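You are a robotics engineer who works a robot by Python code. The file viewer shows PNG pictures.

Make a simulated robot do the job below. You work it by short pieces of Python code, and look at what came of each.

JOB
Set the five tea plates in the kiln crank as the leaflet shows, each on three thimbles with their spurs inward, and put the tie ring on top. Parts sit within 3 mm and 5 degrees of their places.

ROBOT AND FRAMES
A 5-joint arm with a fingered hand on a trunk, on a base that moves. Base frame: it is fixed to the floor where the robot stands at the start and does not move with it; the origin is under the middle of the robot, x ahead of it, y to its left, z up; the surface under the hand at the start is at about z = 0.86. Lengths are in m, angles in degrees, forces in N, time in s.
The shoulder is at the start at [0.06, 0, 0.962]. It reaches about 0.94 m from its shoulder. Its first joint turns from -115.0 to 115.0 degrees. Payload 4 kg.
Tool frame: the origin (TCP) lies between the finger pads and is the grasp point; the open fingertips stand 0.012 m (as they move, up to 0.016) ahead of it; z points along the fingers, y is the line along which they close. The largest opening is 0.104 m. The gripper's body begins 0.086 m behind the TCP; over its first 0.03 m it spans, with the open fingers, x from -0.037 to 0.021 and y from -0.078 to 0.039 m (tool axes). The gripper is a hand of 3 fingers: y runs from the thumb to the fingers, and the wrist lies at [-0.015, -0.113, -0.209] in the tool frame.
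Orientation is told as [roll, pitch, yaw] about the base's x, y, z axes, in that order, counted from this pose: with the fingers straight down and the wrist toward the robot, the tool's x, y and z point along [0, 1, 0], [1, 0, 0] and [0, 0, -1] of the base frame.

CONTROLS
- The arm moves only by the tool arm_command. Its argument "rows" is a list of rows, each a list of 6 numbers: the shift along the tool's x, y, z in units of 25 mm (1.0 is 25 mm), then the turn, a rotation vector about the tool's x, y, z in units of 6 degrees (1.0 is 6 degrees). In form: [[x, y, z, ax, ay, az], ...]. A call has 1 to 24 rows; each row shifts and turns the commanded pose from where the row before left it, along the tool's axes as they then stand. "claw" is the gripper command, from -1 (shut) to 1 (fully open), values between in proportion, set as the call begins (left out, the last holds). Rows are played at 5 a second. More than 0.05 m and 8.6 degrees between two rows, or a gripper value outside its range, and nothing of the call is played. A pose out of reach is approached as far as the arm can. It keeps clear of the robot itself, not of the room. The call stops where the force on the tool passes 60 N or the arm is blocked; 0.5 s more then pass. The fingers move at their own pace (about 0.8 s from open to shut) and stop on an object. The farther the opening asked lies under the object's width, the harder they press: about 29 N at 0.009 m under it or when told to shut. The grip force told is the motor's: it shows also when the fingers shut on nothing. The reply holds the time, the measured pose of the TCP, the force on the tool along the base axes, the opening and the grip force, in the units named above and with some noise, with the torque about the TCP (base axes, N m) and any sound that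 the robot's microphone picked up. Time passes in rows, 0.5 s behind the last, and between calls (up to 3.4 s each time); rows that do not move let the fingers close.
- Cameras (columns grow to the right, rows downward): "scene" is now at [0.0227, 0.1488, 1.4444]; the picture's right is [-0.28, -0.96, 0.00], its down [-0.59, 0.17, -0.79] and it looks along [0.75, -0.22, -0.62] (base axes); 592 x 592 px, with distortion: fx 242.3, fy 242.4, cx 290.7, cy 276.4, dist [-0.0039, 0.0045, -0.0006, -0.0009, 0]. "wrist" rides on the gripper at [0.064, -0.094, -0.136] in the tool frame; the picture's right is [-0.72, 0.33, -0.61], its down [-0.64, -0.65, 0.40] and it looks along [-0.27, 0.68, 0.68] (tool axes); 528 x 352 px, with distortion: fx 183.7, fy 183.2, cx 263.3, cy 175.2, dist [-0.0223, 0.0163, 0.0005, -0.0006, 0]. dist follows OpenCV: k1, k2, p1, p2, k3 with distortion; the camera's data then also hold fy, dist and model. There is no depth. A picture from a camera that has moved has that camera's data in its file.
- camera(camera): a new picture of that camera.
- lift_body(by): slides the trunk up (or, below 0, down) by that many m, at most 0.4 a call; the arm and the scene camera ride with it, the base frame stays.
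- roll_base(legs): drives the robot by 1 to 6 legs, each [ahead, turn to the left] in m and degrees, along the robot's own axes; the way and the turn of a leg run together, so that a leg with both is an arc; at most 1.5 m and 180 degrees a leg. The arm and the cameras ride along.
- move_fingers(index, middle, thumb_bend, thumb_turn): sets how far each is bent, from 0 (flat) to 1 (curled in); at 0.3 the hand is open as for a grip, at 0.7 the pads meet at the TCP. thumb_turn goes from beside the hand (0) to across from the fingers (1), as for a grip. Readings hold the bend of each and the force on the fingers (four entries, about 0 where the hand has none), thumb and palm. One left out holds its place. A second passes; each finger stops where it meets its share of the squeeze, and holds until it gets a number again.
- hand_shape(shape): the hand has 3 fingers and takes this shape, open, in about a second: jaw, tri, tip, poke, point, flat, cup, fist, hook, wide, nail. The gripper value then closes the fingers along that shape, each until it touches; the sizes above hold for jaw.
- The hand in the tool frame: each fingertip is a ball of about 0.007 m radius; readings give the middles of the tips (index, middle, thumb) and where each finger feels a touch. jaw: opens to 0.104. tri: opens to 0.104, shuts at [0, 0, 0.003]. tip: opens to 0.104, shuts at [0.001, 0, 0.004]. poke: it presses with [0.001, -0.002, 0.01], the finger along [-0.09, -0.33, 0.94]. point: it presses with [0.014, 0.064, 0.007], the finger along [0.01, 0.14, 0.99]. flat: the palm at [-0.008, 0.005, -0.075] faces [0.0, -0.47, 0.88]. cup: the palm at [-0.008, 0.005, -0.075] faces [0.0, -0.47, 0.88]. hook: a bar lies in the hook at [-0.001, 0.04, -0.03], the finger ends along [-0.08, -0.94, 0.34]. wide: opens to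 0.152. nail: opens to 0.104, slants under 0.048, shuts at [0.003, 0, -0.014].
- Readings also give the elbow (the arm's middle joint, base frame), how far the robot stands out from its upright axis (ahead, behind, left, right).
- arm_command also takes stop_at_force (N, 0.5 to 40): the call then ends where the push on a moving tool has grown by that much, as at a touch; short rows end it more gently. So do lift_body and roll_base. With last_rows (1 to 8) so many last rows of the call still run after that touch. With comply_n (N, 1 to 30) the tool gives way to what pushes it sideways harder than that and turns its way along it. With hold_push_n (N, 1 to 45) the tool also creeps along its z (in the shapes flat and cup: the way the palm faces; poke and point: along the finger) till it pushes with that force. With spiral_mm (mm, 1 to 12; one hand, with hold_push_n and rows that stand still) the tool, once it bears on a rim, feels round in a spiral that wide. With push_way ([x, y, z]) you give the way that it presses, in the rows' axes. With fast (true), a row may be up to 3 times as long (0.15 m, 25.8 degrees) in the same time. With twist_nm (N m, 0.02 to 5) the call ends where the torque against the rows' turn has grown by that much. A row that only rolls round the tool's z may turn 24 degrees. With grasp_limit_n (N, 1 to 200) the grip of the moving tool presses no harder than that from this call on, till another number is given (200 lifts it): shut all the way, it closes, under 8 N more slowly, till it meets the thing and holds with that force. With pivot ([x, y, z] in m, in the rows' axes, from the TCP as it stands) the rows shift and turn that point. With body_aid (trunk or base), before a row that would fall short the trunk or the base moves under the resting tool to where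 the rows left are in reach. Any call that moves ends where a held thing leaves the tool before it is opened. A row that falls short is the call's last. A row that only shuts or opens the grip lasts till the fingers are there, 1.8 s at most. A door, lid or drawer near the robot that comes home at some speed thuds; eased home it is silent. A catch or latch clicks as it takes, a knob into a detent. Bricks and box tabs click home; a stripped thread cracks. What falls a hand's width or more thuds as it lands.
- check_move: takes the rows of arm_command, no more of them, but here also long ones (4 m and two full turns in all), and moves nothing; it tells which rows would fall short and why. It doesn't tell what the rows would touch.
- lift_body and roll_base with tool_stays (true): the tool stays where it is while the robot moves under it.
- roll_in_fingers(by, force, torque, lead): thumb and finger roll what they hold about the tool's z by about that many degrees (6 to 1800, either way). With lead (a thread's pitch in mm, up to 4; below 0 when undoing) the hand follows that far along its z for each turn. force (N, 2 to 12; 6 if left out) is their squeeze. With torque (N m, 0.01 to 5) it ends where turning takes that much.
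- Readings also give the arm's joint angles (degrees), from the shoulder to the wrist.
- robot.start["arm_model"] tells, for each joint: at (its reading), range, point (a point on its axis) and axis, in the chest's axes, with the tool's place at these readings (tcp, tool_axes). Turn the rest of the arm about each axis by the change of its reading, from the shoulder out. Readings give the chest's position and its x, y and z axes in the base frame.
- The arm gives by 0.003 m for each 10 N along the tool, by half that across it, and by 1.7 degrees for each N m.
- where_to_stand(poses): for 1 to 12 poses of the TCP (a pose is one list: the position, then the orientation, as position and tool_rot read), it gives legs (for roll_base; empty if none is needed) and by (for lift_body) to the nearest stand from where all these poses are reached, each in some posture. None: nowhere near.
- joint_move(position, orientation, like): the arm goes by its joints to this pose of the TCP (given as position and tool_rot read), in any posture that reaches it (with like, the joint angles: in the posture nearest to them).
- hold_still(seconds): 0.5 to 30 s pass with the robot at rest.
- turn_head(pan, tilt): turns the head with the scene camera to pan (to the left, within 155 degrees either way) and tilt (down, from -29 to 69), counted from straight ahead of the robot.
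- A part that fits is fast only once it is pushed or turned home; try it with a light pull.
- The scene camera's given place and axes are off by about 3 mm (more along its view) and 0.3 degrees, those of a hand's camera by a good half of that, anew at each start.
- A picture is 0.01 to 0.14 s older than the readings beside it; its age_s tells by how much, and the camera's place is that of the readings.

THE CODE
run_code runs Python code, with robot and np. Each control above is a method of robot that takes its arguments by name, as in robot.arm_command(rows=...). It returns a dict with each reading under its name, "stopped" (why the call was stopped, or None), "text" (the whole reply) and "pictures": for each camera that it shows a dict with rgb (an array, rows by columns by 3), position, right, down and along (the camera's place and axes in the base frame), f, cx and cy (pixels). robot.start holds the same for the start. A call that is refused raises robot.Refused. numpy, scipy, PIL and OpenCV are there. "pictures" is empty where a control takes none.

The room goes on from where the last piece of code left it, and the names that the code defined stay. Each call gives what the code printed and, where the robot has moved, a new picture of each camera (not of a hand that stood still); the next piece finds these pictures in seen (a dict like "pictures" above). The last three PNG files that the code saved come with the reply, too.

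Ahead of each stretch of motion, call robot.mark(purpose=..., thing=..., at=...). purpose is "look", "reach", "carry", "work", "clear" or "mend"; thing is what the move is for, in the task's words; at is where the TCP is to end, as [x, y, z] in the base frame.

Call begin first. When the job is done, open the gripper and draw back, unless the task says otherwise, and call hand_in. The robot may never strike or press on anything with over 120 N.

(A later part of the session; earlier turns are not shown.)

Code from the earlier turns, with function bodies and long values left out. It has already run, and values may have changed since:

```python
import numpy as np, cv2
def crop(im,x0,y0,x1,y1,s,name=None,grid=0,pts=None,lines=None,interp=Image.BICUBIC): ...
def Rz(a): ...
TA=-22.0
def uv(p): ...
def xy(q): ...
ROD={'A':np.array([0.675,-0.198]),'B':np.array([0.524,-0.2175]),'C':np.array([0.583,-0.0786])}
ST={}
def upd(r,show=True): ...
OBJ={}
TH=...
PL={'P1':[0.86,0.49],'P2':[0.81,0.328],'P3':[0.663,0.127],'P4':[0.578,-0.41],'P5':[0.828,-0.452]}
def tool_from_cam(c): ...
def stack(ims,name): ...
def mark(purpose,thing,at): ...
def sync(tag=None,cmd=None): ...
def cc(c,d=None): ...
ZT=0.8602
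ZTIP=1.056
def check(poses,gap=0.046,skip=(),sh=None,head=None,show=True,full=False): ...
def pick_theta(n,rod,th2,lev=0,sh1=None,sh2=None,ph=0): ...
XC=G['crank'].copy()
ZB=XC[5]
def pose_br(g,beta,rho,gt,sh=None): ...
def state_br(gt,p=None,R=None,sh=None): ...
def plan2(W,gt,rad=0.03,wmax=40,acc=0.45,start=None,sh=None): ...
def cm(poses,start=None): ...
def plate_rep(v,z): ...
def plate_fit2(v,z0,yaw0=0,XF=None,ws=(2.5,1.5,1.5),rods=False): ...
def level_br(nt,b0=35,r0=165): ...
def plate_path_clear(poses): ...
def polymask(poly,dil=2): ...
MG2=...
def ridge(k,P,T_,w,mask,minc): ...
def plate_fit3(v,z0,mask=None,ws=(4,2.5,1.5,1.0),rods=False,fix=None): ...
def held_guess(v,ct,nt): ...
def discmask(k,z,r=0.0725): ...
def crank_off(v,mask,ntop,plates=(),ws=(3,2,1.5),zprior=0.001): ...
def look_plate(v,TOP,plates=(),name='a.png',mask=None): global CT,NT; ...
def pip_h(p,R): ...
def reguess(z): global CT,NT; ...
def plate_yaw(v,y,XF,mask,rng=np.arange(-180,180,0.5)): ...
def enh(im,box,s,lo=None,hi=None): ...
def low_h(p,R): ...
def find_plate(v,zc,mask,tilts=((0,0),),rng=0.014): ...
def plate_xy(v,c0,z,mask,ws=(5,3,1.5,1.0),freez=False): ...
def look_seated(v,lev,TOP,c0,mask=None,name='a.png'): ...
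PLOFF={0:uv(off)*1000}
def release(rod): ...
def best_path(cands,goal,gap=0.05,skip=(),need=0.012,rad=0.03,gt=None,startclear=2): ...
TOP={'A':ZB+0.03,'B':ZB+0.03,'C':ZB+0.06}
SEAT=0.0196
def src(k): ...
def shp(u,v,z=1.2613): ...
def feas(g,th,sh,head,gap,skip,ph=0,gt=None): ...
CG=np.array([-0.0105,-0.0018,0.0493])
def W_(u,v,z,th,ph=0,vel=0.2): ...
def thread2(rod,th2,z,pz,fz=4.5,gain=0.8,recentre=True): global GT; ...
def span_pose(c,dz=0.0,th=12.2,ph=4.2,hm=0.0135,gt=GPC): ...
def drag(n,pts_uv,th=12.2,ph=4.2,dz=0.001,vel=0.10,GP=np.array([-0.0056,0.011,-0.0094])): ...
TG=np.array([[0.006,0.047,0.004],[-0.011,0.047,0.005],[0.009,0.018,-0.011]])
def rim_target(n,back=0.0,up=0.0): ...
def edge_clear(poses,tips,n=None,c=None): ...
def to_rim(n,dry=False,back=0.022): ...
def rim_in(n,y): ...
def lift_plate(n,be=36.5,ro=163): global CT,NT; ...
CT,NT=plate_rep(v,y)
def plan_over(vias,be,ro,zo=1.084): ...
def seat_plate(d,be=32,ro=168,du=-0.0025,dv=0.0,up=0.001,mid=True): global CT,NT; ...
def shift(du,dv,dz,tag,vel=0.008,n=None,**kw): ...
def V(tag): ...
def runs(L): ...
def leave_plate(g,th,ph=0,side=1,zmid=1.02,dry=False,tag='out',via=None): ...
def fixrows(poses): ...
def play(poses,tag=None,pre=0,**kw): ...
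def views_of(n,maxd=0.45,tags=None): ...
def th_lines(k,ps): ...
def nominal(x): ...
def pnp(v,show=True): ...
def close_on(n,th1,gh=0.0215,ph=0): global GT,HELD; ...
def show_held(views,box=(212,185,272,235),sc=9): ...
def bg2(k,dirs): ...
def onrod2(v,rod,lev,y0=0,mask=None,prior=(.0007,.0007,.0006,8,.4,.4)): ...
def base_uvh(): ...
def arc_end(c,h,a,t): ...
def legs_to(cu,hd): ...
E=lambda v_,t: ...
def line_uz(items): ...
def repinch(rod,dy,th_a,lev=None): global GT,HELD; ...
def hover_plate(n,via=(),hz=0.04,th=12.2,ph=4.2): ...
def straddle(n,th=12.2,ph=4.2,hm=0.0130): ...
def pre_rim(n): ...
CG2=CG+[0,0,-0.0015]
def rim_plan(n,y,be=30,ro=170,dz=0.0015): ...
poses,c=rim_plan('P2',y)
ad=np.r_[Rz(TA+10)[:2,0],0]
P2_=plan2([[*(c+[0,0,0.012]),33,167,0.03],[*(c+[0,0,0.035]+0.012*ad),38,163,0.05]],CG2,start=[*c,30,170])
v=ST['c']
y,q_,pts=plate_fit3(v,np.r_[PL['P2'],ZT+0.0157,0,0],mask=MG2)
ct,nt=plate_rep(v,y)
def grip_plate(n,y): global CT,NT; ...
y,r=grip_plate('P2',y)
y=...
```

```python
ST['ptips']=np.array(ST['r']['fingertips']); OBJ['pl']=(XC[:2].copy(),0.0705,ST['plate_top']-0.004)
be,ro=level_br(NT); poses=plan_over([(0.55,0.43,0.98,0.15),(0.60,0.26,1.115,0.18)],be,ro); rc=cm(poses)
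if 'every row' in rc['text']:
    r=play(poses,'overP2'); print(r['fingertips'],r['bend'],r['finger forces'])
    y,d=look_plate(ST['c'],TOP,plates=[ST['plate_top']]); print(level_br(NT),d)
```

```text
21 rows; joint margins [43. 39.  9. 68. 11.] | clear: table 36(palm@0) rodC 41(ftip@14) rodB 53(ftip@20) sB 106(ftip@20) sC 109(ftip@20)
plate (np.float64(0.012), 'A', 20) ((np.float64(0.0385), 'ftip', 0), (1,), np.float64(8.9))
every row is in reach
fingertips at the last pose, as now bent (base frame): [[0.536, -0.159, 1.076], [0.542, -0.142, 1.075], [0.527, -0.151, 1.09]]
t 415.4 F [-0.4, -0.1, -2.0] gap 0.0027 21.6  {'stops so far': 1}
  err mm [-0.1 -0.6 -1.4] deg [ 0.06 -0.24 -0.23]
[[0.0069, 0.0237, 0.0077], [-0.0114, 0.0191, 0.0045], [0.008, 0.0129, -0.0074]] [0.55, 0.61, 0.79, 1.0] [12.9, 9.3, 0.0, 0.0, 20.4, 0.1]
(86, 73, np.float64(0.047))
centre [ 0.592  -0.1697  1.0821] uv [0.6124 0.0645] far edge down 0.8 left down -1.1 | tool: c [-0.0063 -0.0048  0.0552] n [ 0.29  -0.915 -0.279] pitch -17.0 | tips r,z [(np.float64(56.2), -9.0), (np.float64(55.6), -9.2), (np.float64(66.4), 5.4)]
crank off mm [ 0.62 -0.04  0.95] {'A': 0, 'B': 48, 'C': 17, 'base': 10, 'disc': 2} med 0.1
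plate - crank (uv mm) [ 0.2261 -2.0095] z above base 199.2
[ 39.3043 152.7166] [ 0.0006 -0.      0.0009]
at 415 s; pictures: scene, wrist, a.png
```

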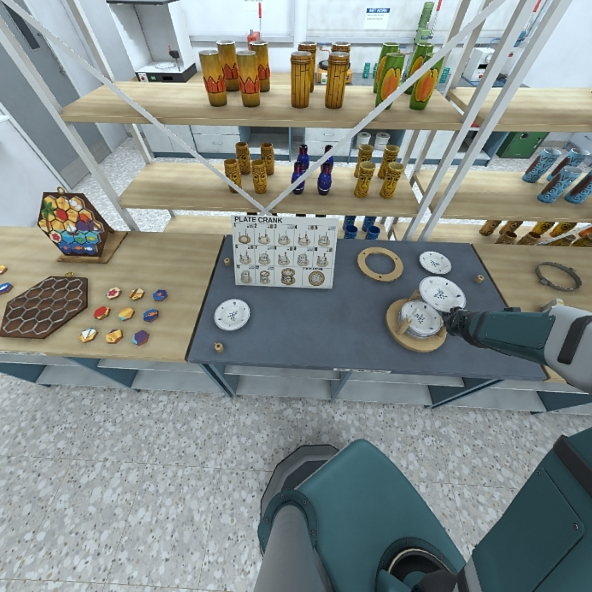

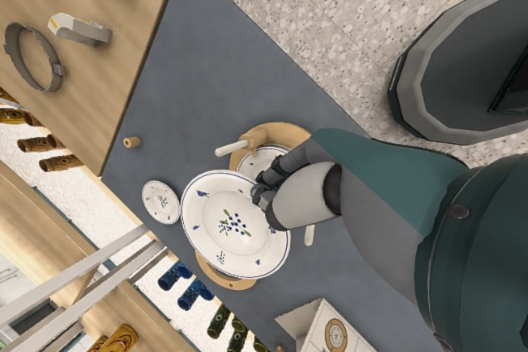

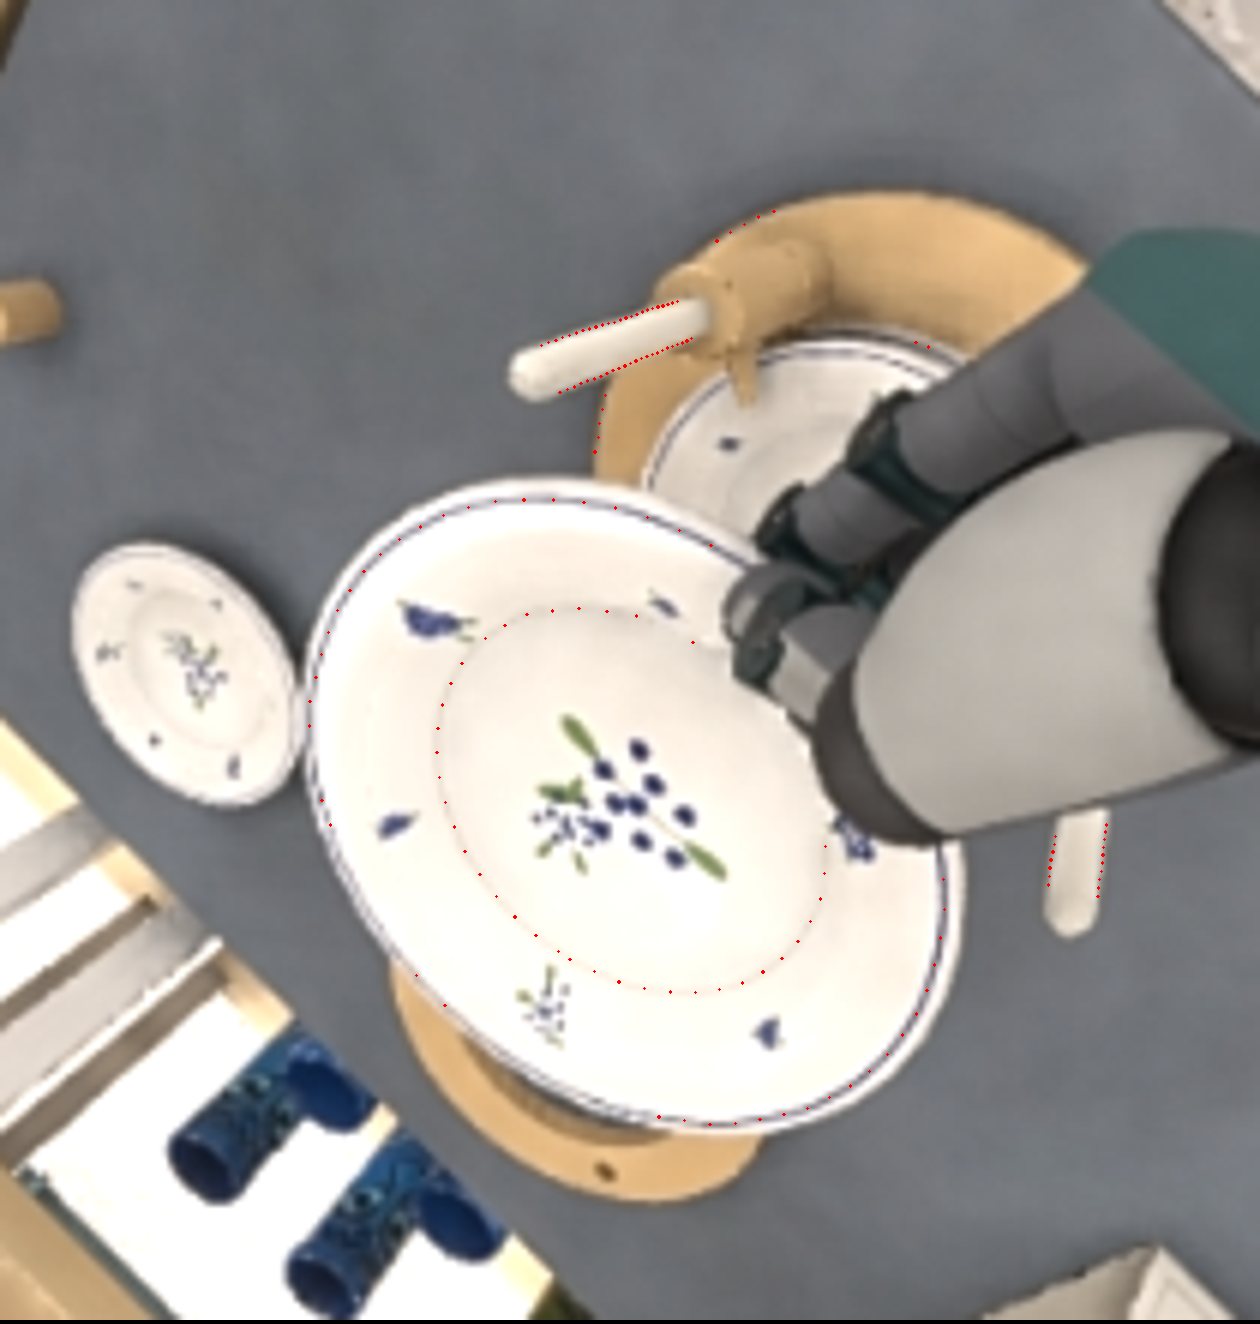

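```python
zs=ZB+0.03*ST['lev']+SEAT; tgt=XC[:2]+xy([0.0,0.0003])
poses=plan2([[*tgt,zs+0.06,38.5,154,0.08],[*tgt,zs+0.022,37,156,0.05]],CT,rad=0.01,wmax=15,acc=0.2); c_=check(poses,skip=['pl']); assert c_[0]>0.005
r=play(poses,'lowP2'); print(r['fingertips'],r['bend'],r['finger forces'])
y,d=look_plate(ST['c'],TOP,plates=[ST['plate_top']],name='b.png'); print(level_br(NT),d)
OBJ.pop('pl')
if np.linalg.norm(y[:2]-XC[:2]-d[:2])<0.004: y,d=seat_plate(d,be=32,ro=162,du=0.001,dv=-0.001,up=0.004)
```

```text
10 rows; joint margins [ 82.  50.  32. 101.  16.] | clear: sB 44(ftip@9) sC 45(ftip@9) rodB 50(ftip@1) rodC 54(ftip@9) crank 85(ftip@9)
t 417.8 F [-0.4, 1.0, -1.3] gap 0.0026 21.4  {'stops so far': 1}
  err mm [-1.5  0.2  1.1] deg [-0.16  0.09  0.17]
[[0.0069, 0.0237, 0.0077], [-0.0114, 0.0191, 0.0045], [0.008, 0.0129, -0.0074]] [0.55, 0.61, 0.79, 1.0] [12.7, 9.4, 0.0, 0.1, 20.3, 0.0]
(86, 74, np.float64(0.045))
centre [ 0.5906 -0.1674  0.9845] uv [0.6103 0.066 ] far edge down 1.8 left down -2.6 | tool: c [-0.0061 -0.0046  0.0554] n [ 0.294 -0.915 -0.277] pitch -16.8 | tips r,z [(np.float64(56.3), -8.9), (np.float64(55.7), -9.2), (np.float64(66.5), 5.5)]
crank off mm [-0.21  0.42  2.01] {'A': 48, 'B': 48, 'C': 48, 'base': 6, 'disc': 9} med 0.13
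plate - crank (uv mm) [-0.9792 -0.5499] z above base 100.6
[ 39.4909 152.4908] [-0.0002  0.0004  0.002 ]
final centre in tool [-0.0059 -0.0085  0.0535] tips z [-0.0102 -0.0078  0.0055]
hinge move uv [2.1833 3.6896] -18.49566132425007 e [ 0. -0.  0.]
8 rows; joint margins [ 81.  63.  34. 101.  10.] | clear: sC 41(ftip@7) sB 44(ftip@0) rodC 50(ftip@7) rodB 53(ftip@0) crank 67(ftip@7)
t 420.0 F [0.6, -0.5, -0.3] gap 0.0025 23.2  {'stops so far': 1}
  err mm [-1.  -0.   0.7] deg [-0.15  0.    0.05]
[[0.0069, 0.0237, 0.0077], [-0.0114, 0.0191, 0.0045], [0.0072, 0.0137, -0.0082]] [0.55, 0.61, 0.79, 1.0] [12.5, 11.0, 0.0, 0.1, 23.2, 0.0] [[0.009, 0.0223, -0.0021], [-0.0096, 0.0155, 0.0043], [0.004, 0.016, -0.0016]]
(84, 74, np.float64(0.049))
centre [ 0.5916 -0.1686  0.9652] uv [0.6117 0.0653] far edge down 3.2 left down -3.4 | tool: c [-0.0064 -0.0062  0.0547] n [ 0.228 -0.92  -0.32 ] pitch -19.2 | tips r,z [(np.float64(56.5), -9.4), (np.float64(55.8), -8.3), (np.float64(67.2), 4.9)]
crank off mm [0.26 0.96 2.76] {'A': 48, 'B': 48, 'C': 48, 'base': 6, 'disc': 8} med 0.15
plate - crank (uv mm) [ 0.198  -1.9953] z above base 80.5
[ 36.0348 157.1629] [0.0003 0.001  0.0028] knuckle over lower rim mm 3.3
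at 420 s; pictures: scene, wrist, b.png, a.png
```

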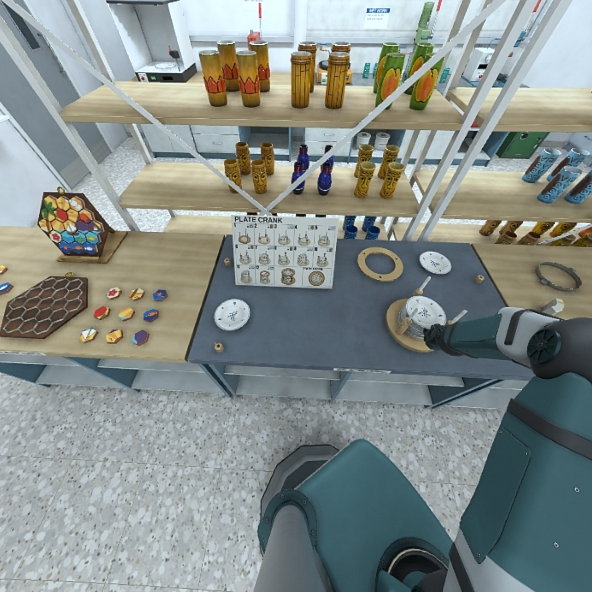

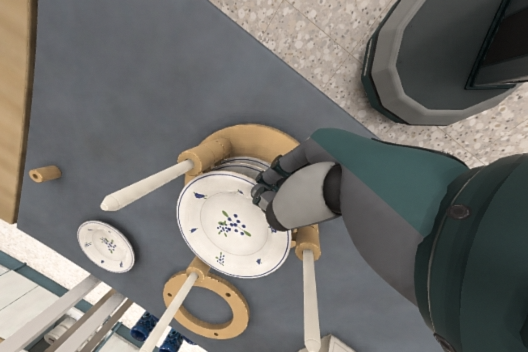

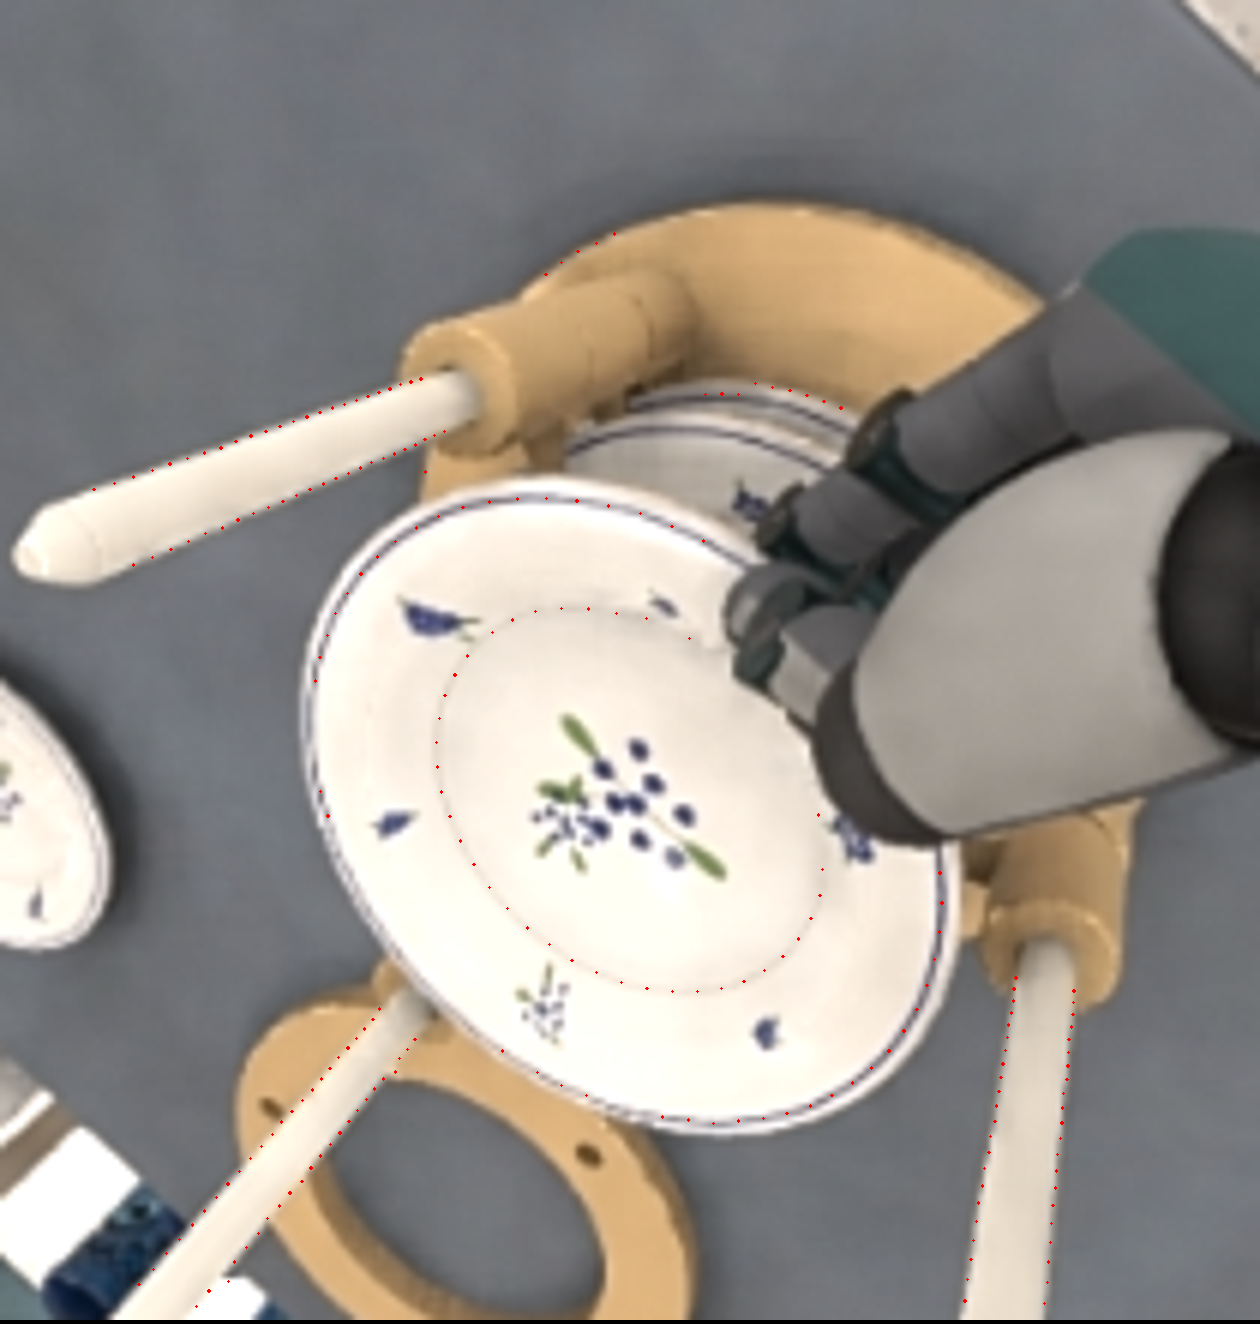

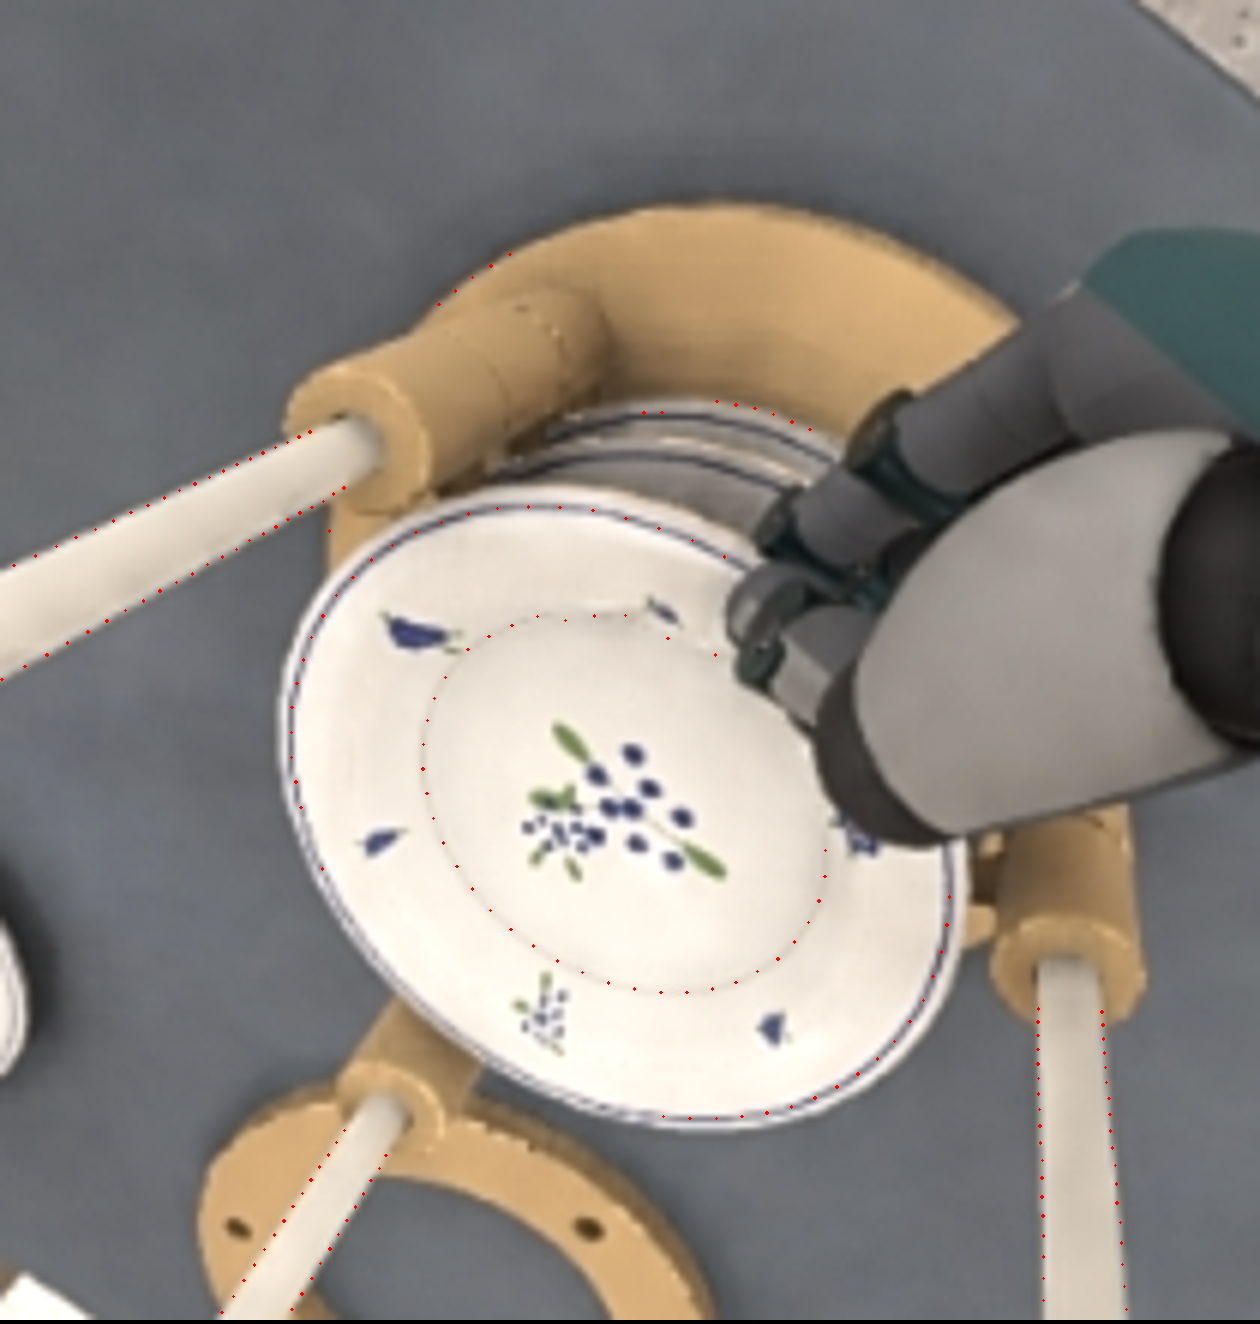

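```python
def lowers(): return [ZB+0.03*l+SEAT+e for l in range(ST['lev']) for e in (0,-0.005)]
def look_plate2(mask=None,name='a.png',show=True):
    global CT,NT
    v=ST['c']; mask=MG2 if mask is None else mask
    y,q_,pts=plate_fit3(v,held_guess(v,CT,NT),rods=True,mask=mask,ws=(6,4,2.5,1.5,1.0)); CT,NT=plate_rep(v,y)
    d,pc=crank_off(v,mask|discmask(cc(v),y),TOP,lowers(),zprior=0.0004); p_,R_=tool_from_cam(v); zs=ZB+0.03*ST['lev']+SEAT+d[2]
    print(q_,'plate - crank (uv mm)',(uv(y[:2]-XC[:2]-d[:2])*1000).round(1),'over seat',round((y[2]-zs)*1000,1),'free thumb over seat',round(((p_+R_@np.array([0.006,0.0189,-0.0102]))[2]-zs)*1000,1),'knuckle',round(low_h(p_,R_)-(ST['plate_top']+0.0007-ZB+d[2])*1000,1))
    if show: stack([np.array(crop(np.clip(v['rgb']*1.05,0,255),130,90,340,310,4,pts=list(pts[::2])+list(pc)))],name)
    return y,d
y,d=look_plate2(show=False)
r=robot.move_fingers(index=0.515,middle=0.555); upd(r); sync('easeP2a'); print(r['fingertips'],r['bend'],r['finger forces'],r.get('mean force'))
CT=CT+[-0.003,0.003,-0.003]; NT=0.5*(NT+np.linalg.solve(ST['R'],[0,0,1.])); NT/=np.linalg.norm(NT); y,d=look_plate2()
```

```text
centre [ 0.5916 -0.1686  0.9652] uv [0.6117 0.0653] far edge down 3.2 left down -3.4 | tool: c [-0.0064 -0.0062  0.0547] n [ 0.228 -0.92  -0.32 ] pitch -19.2 | tips r,z [(np.float64(56.5), -9.4), (np.float64(55.8), -8.3), (np.float64(67.2), 4.9)]
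crank off mm [0.26 0.95 0.06] {'A': 48, 'B': 48, 'C': 48, 'base': 5, 'disc': 0} med 0.12
(84, 74, np.float64(0.049)) plate - crank (uv mm) [ 0.2 -2. ] over seat 3.6 free thumb over seat 7.0 knuckle 6.0
t 421.2 stop None p [0.5452, -0.1445, 0.9804] [23.8, 65.9, 170.8] F [0.5, 0.2, -0.4] [0.0, -0.04, 0.02] gap 0.0072 0.2
[[0.0059, 0.0313, 0.0043], [-0.0105, 0.028, 0.0044], [0.0083, 0.0128, -0.0079]] [0.51, 0.55, 0.82, 1.0] [0.0, 0.7, 0.0, 0.1, 0.0, 0.1] [-0.17, -0.02, -0.41]
centre [ 0.5889 -0.1684  0.9638] uv [0.6091 0.0645] far edge down 1.9 left down -1.6 | tool: c [-0.0049 -0.0037  0.0525] n [ 0.195 -0.919 -0.342] pitch -20.4 | tips r,z [(np.float64(59.0), -13.5), (np.float64(56.2), -13.7), (np.float64(63.5), 8.1)]
crank off mm [0.61 0.53 0.06] {'A': 48, 'B': 48, 'C': 48, 'base': 5, 'disc': 0} med 0.09
(88, 72, np.float64(0.05)) plate - crank (uv mm) [-2.9 -2.5] over seat 2.2 free thumb over seat 6.8 knuckle 5.8
at 421 s; pictures: scene, wrist, a.png
```

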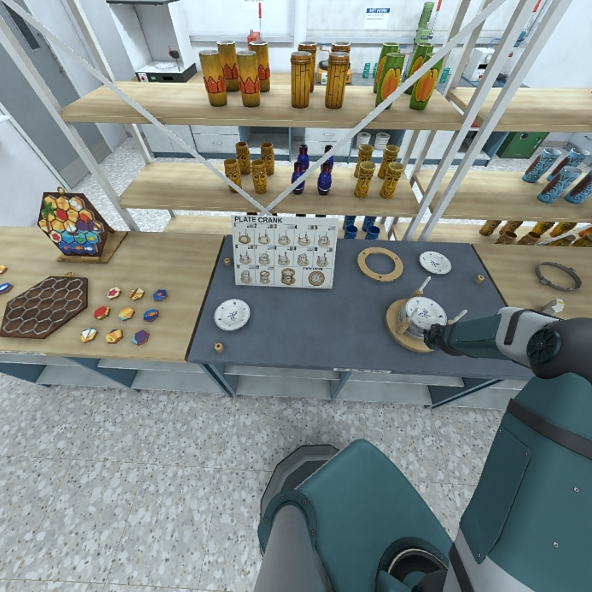

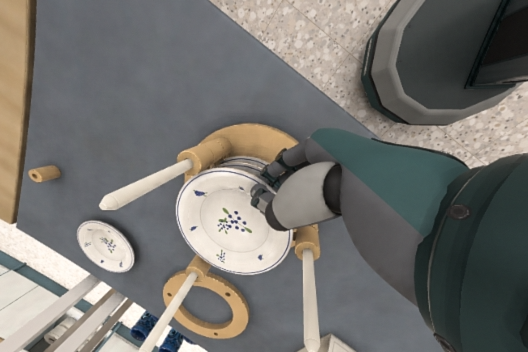

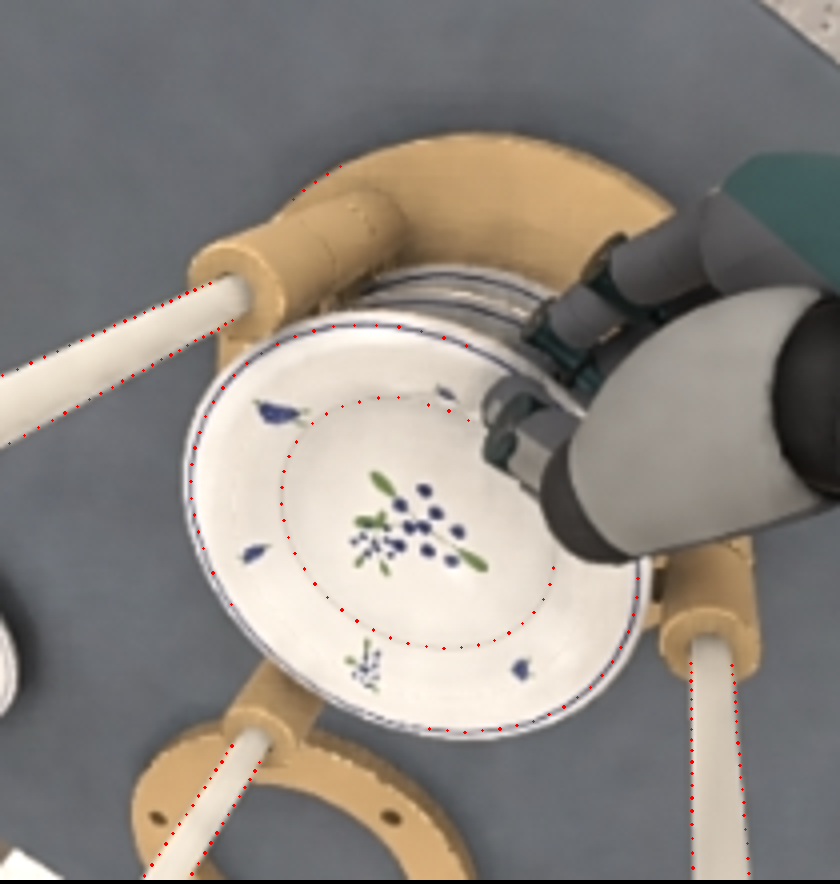

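```python
r=shift(0.0040,0.0034,0.0005,'ctrP2'); print(r['fingertips'],r['bend'],r['finger forces']); y,d=look_plate2()
```

```text
t 423.2 F [-0.4, -0.8, -0.3] gap 0.0067 0.8  {'stops so far': 1}
  err mm [ 2.5 -0.4 -0.9] deg [ 0.49  0.22 -0.18]
[[0.0059, 0.0313, 0.0043], [-0.0107, 0.0272, 0.0035], [0.0083, 0.0128, -0.0079]] [0.51, 0.55, 0.8, 1.0] [0.1, 0.7, 0.1, 0.1, 0.0, 0.0]
centre [ 0.5934 -0.1687  0.9619] uv [0.6134 0.0659] far edge down 0.2 left down 0.0 | tool: c [-0.0023 -0.0016  0.0517] n [ 0.159 -0.913 -0.377] pitch -22.4 | tips r,z [(np.float64(57.2), -10.8), (np.float64(56.0), -9.4), (np.float64(61.2), 11.0)]
crank off mm [ 1.04 -0.15  0.08] {'A': 48, 'B': 48, 'C': 48, 'base': 6, 'disc': 0} med 0.12
(97, 71, np.float64(0.045)) plate - crank (uv mm) [ 0.8 -0.7] over seat 0.3 free thumb over seat 6.5 knuckle 5.8
at 423 s; pictures: scene, wrist, a.png
```

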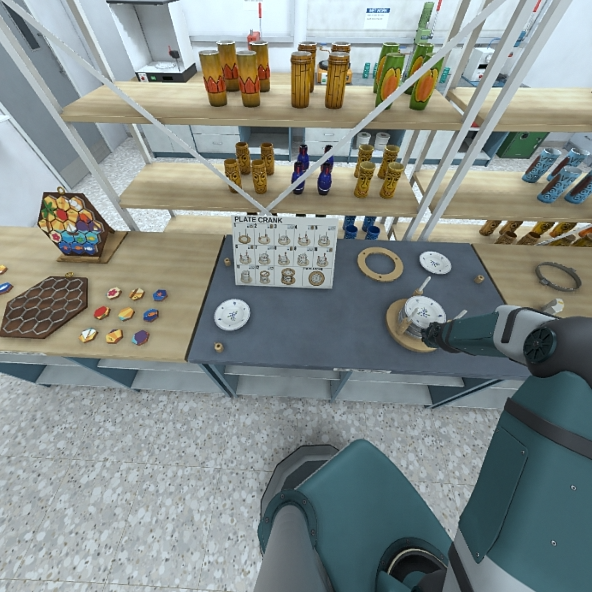

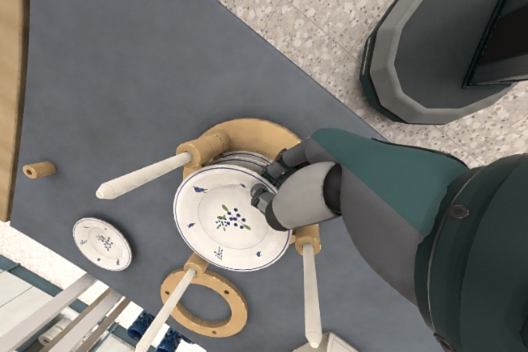

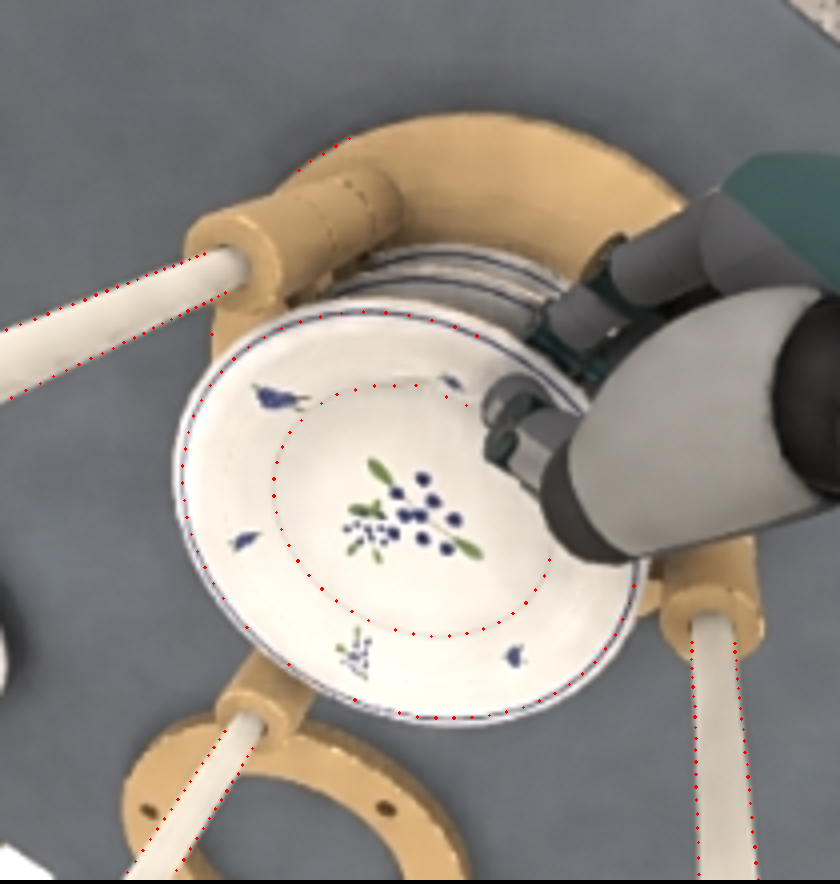

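```python
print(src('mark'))
mark('clear','tea plate 3',ST['p']+[0,0,-0.0025])
r=shift(0,0,-0.0025,'p3low',stop_at_force=4)
print(r['stopped'],r['finger forces'],r.get('touch'),r['bend'])
y,d=look_plate2()
```

```text
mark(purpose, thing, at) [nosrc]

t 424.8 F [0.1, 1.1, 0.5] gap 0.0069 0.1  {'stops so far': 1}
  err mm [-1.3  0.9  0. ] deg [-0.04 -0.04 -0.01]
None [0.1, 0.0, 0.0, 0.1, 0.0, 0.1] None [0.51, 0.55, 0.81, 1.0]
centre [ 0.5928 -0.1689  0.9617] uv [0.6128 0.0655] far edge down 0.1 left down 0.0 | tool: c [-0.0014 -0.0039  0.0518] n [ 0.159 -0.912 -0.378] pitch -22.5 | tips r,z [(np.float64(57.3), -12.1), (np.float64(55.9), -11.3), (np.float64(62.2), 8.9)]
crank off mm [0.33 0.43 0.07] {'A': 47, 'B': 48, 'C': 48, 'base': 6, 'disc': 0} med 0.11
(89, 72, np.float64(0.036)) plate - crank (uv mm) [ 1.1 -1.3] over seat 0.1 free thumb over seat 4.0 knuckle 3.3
at 425 s; pictures: scene, wrist, a.png
```

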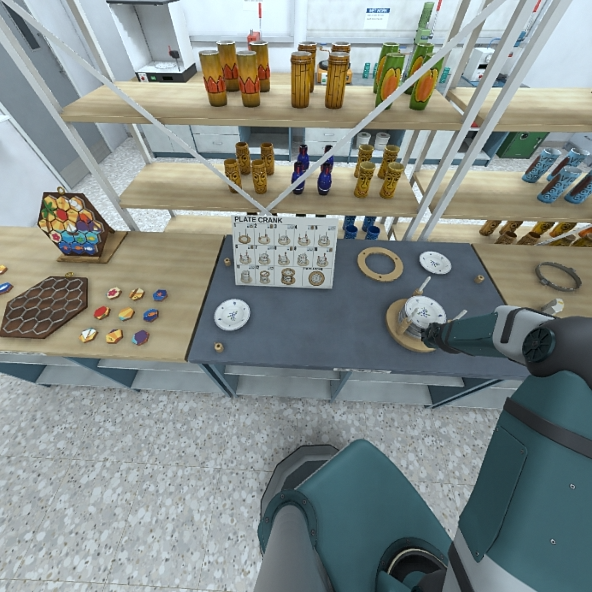

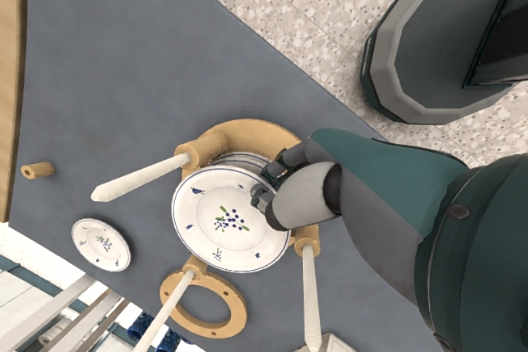

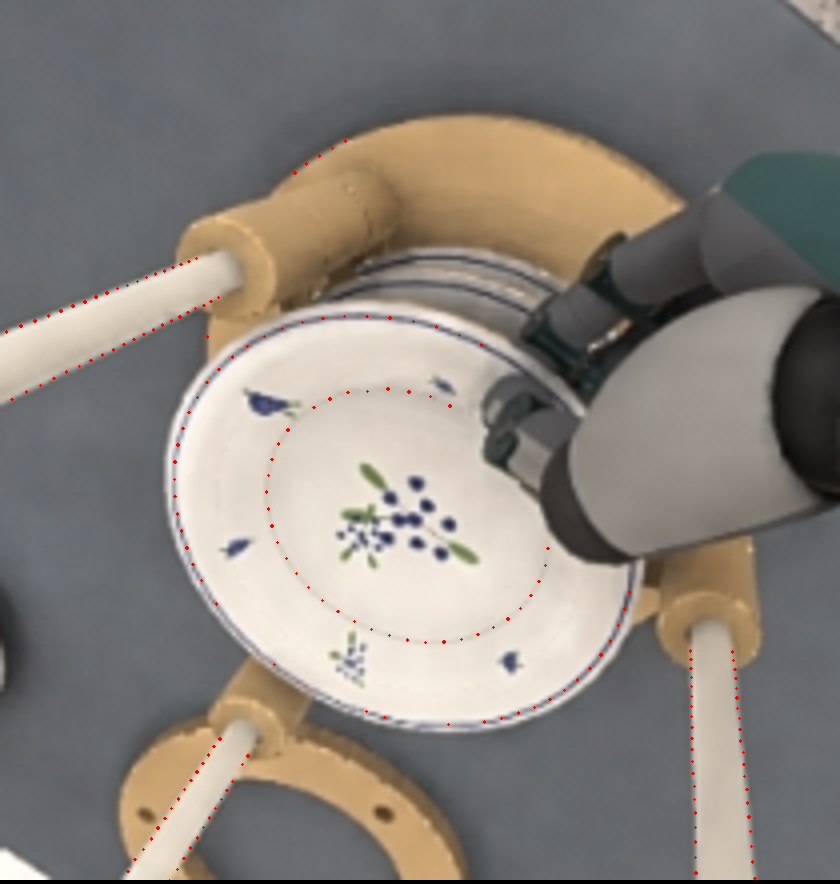

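```python
r=upd(robot.move_fingers(thumb_bend=0.62)) if False else None
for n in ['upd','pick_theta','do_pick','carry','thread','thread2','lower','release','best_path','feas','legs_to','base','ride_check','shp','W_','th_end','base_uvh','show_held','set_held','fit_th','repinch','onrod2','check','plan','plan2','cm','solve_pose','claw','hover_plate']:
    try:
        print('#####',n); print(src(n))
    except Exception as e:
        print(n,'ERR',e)
```

```text
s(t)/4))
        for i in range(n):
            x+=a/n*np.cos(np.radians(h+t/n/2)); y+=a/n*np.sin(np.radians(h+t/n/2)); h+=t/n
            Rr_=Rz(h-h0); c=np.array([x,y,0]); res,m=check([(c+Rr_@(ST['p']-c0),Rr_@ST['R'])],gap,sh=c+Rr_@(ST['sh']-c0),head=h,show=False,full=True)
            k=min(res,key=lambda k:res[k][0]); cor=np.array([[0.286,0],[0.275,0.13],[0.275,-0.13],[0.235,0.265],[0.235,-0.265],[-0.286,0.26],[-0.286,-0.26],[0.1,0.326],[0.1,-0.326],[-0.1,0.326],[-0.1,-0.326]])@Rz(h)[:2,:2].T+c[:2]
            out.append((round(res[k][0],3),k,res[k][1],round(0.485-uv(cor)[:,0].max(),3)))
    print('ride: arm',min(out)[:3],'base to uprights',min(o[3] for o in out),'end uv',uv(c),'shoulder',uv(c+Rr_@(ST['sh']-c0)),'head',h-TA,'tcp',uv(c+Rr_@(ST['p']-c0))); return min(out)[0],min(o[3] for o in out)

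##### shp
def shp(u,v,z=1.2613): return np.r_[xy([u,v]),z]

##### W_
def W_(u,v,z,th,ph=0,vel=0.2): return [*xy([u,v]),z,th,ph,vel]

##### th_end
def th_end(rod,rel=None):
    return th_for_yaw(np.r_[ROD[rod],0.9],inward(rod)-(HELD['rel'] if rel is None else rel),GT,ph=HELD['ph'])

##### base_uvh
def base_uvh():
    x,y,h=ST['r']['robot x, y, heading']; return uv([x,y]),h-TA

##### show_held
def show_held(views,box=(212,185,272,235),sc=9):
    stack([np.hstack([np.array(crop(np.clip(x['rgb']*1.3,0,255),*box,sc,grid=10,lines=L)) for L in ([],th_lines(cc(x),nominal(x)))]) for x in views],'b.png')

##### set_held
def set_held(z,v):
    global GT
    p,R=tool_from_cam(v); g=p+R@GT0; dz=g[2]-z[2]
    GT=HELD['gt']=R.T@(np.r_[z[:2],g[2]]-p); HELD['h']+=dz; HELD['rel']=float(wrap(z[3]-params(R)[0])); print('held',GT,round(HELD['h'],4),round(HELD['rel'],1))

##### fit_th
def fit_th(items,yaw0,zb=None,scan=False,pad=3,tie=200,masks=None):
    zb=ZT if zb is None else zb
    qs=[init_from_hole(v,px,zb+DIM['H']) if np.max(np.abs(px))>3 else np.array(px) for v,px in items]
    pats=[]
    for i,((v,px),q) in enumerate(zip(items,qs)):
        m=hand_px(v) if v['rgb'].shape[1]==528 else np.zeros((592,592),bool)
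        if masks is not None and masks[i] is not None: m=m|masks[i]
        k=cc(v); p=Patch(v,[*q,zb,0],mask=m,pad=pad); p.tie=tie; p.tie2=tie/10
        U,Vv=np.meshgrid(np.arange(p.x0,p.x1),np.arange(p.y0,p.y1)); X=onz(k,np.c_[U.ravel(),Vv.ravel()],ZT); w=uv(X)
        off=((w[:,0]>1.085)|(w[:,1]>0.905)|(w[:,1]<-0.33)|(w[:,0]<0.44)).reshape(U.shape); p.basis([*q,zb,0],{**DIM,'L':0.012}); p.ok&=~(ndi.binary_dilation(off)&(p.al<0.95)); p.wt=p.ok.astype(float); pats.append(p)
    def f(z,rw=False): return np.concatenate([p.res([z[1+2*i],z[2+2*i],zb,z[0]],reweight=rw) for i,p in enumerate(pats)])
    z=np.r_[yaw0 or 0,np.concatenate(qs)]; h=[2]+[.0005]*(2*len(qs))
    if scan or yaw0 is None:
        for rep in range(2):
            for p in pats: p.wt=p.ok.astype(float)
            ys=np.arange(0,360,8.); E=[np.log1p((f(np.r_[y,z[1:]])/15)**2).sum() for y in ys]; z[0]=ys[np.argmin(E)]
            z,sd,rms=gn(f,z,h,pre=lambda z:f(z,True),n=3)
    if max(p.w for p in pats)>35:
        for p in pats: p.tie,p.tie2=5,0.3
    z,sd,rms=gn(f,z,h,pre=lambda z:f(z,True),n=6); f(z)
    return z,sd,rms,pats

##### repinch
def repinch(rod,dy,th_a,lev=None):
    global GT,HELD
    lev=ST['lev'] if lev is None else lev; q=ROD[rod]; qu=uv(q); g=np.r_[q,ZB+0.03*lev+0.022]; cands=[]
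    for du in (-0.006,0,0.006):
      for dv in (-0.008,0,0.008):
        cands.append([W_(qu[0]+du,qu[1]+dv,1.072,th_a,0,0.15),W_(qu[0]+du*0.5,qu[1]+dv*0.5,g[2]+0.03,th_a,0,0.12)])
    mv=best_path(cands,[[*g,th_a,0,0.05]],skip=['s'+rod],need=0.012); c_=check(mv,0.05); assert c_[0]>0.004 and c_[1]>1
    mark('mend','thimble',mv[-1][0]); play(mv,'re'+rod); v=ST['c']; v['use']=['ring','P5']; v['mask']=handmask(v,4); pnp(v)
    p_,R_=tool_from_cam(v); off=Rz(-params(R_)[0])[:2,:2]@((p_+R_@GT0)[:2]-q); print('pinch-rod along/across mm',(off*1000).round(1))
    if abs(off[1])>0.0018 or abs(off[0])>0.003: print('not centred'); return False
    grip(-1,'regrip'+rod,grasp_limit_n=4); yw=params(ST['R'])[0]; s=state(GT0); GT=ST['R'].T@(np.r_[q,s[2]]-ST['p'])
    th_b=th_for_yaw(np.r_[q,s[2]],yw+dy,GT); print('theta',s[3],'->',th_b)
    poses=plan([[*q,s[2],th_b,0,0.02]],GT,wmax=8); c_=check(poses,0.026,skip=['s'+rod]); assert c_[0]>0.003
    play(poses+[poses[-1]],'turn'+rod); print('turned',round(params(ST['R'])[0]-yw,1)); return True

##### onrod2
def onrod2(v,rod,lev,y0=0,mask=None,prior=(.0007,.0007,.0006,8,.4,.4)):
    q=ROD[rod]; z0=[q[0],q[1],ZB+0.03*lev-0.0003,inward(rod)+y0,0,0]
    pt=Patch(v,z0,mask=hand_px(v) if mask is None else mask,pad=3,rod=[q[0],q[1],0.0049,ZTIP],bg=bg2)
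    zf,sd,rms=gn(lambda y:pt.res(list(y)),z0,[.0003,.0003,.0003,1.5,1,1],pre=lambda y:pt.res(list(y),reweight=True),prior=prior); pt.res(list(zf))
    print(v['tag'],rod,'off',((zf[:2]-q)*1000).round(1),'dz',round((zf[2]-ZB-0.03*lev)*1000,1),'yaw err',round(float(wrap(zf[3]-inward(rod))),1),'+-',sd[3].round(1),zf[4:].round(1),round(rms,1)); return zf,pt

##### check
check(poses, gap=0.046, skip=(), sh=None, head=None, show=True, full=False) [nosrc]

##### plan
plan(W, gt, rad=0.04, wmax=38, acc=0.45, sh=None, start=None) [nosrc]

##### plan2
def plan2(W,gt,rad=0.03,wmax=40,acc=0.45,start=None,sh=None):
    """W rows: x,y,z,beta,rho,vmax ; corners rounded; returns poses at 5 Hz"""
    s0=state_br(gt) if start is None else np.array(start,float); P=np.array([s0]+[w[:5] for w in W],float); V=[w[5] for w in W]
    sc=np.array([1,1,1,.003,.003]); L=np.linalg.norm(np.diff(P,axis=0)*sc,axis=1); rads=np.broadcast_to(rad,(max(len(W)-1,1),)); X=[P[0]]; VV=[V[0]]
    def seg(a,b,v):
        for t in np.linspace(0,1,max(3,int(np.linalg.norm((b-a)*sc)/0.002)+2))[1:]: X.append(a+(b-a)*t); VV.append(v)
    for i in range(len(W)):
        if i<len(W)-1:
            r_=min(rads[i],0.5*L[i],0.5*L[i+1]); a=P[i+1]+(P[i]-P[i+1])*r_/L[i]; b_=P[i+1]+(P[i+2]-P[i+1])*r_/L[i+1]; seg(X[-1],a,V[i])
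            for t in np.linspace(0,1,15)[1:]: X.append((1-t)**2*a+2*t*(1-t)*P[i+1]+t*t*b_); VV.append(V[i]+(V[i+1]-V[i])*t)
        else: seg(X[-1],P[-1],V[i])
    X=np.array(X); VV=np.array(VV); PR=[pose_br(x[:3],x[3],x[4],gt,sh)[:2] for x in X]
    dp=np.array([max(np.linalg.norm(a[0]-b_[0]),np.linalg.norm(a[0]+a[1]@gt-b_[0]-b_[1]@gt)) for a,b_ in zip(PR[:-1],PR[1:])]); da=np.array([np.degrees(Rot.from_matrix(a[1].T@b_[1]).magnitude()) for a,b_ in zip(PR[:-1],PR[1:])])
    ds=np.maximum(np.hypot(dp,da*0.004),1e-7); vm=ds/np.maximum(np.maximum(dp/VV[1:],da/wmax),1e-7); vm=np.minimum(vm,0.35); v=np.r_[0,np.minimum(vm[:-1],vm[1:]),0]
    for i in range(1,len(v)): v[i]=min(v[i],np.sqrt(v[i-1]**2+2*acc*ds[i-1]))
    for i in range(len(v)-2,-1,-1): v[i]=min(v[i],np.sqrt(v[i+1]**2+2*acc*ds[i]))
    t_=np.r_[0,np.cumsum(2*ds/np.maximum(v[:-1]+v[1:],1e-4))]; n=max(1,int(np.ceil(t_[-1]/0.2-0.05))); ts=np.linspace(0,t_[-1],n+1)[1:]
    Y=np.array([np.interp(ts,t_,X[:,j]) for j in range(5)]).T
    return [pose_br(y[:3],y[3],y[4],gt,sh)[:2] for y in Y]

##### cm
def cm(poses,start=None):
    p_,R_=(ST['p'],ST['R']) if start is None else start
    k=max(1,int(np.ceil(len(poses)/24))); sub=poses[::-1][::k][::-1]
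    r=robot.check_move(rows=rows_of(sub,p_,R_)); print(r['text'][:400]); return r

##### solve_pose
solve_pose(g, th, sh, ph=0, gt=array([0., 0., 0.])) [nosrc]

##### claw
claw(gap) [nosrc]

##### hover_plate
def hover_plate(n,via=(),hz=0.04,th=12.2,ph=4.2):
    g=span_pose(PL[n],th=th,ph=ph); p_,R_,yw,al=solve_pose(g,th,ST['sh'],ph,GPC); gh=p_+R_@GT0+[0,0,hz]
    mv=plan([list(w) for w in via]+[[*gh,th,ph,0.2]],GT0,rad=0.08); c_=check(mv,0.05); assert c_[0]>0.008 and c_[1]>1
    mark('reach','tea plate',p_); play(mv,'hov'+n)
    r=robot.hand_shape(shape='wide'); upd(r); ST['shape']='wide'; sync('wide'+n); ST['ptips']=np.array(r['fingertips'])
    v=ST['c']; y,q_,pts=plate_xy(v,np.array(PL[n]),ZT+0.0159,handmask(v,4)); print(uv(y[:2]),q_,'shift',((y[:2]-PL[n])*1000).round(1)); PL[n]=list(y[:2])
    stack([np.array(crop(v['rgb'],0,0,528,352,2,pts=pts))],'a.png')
at 425 s; pictures: none, as the robot has not moved
```

```python
ST['plate_top']=ZB+0.06+SEAT; ST['plate_c']=XC[:2]+xy([0.0011,-0.0013]); ST['lev']=3
PLOFF[3]=np.array([0.0011,-0.0013]) if isinstance(PLOFF,dict) else None
print(PLOFF)
for th2 in (-58,-54,-50,-46):
    print(th2,pick_theta('L1','B',th2,lev=3))
for th2 in (-58,-54,-50,-46,-42):
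    print(th2,feas([*ROD['B'],ZB+0.09+0.021],th2,ST['sh'],ST['head'],0.05,['sB','rodB']),feas([*ROD['B'],ZTIP+0.03],th2,ST['sh'],ST['head'],0.026,['sB','rodB']))
for th1 in (25,32,40):
    print(th1,feas([*TH['L1'][:2],ZT+0.021],th1,ST['sh'],ST['head'],0.05,['L1']))
```

```text
{0: array([ 0.5812, -2.1118]), 3: array([ 0.0011, -0.0013])}
-58 29.371703560501825
-54 31.16982194053756
-50 33.38233521944714
-46 36.13159010022155
-58 (np.float64(0.013658132492068641), 'rodB:finger', np.float64(20.104786042004655)) (np.float64(0.041972332229292336), 'rodB:thumb', np.float64(20.104786042004655))
-54 (np.float64(0.011637230722258108), 'rodB:finger', np.float64(18.631987089706094)) (np.float64(0.0432610589617593), 'rodB:thumb', np.float64(18.631987089706094))
-50 (np.float64(0.0095396636432777), 'rodB:finger', np.float64(16.926500943803866)) (np.float64(0.04449230806060214), 'rodB:thumb', np.float64(16.926500943803866))
-46 (np.float64(0.007390556895685895), 'rodB:finger', np.float64(14.964820064315575)) (np.float64(0.0456637106983393), 'rodB:thumb', np.float64(14.964820064315575))
-42 (np.float64(0.0052220421066111345), 'rodB:finger', np.float64(12.720769682505207)) (np.float64(0.04677297009314099), 'rodB:thumb', np.float64(12.720769682505207))
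25 (np.float64(0.006919428040660258), 'table:ftip', np.float64(12.71659169057283))
32 (np.float64(0.005750474009891482), 'table:ftip', np.float64(6.671600545669413))
40 (np.float64(0.004547805951581441), 'table:ftip', np.float64(1.1761077824725632))
at 425 s; pictures: none, as the robot has not moved
```

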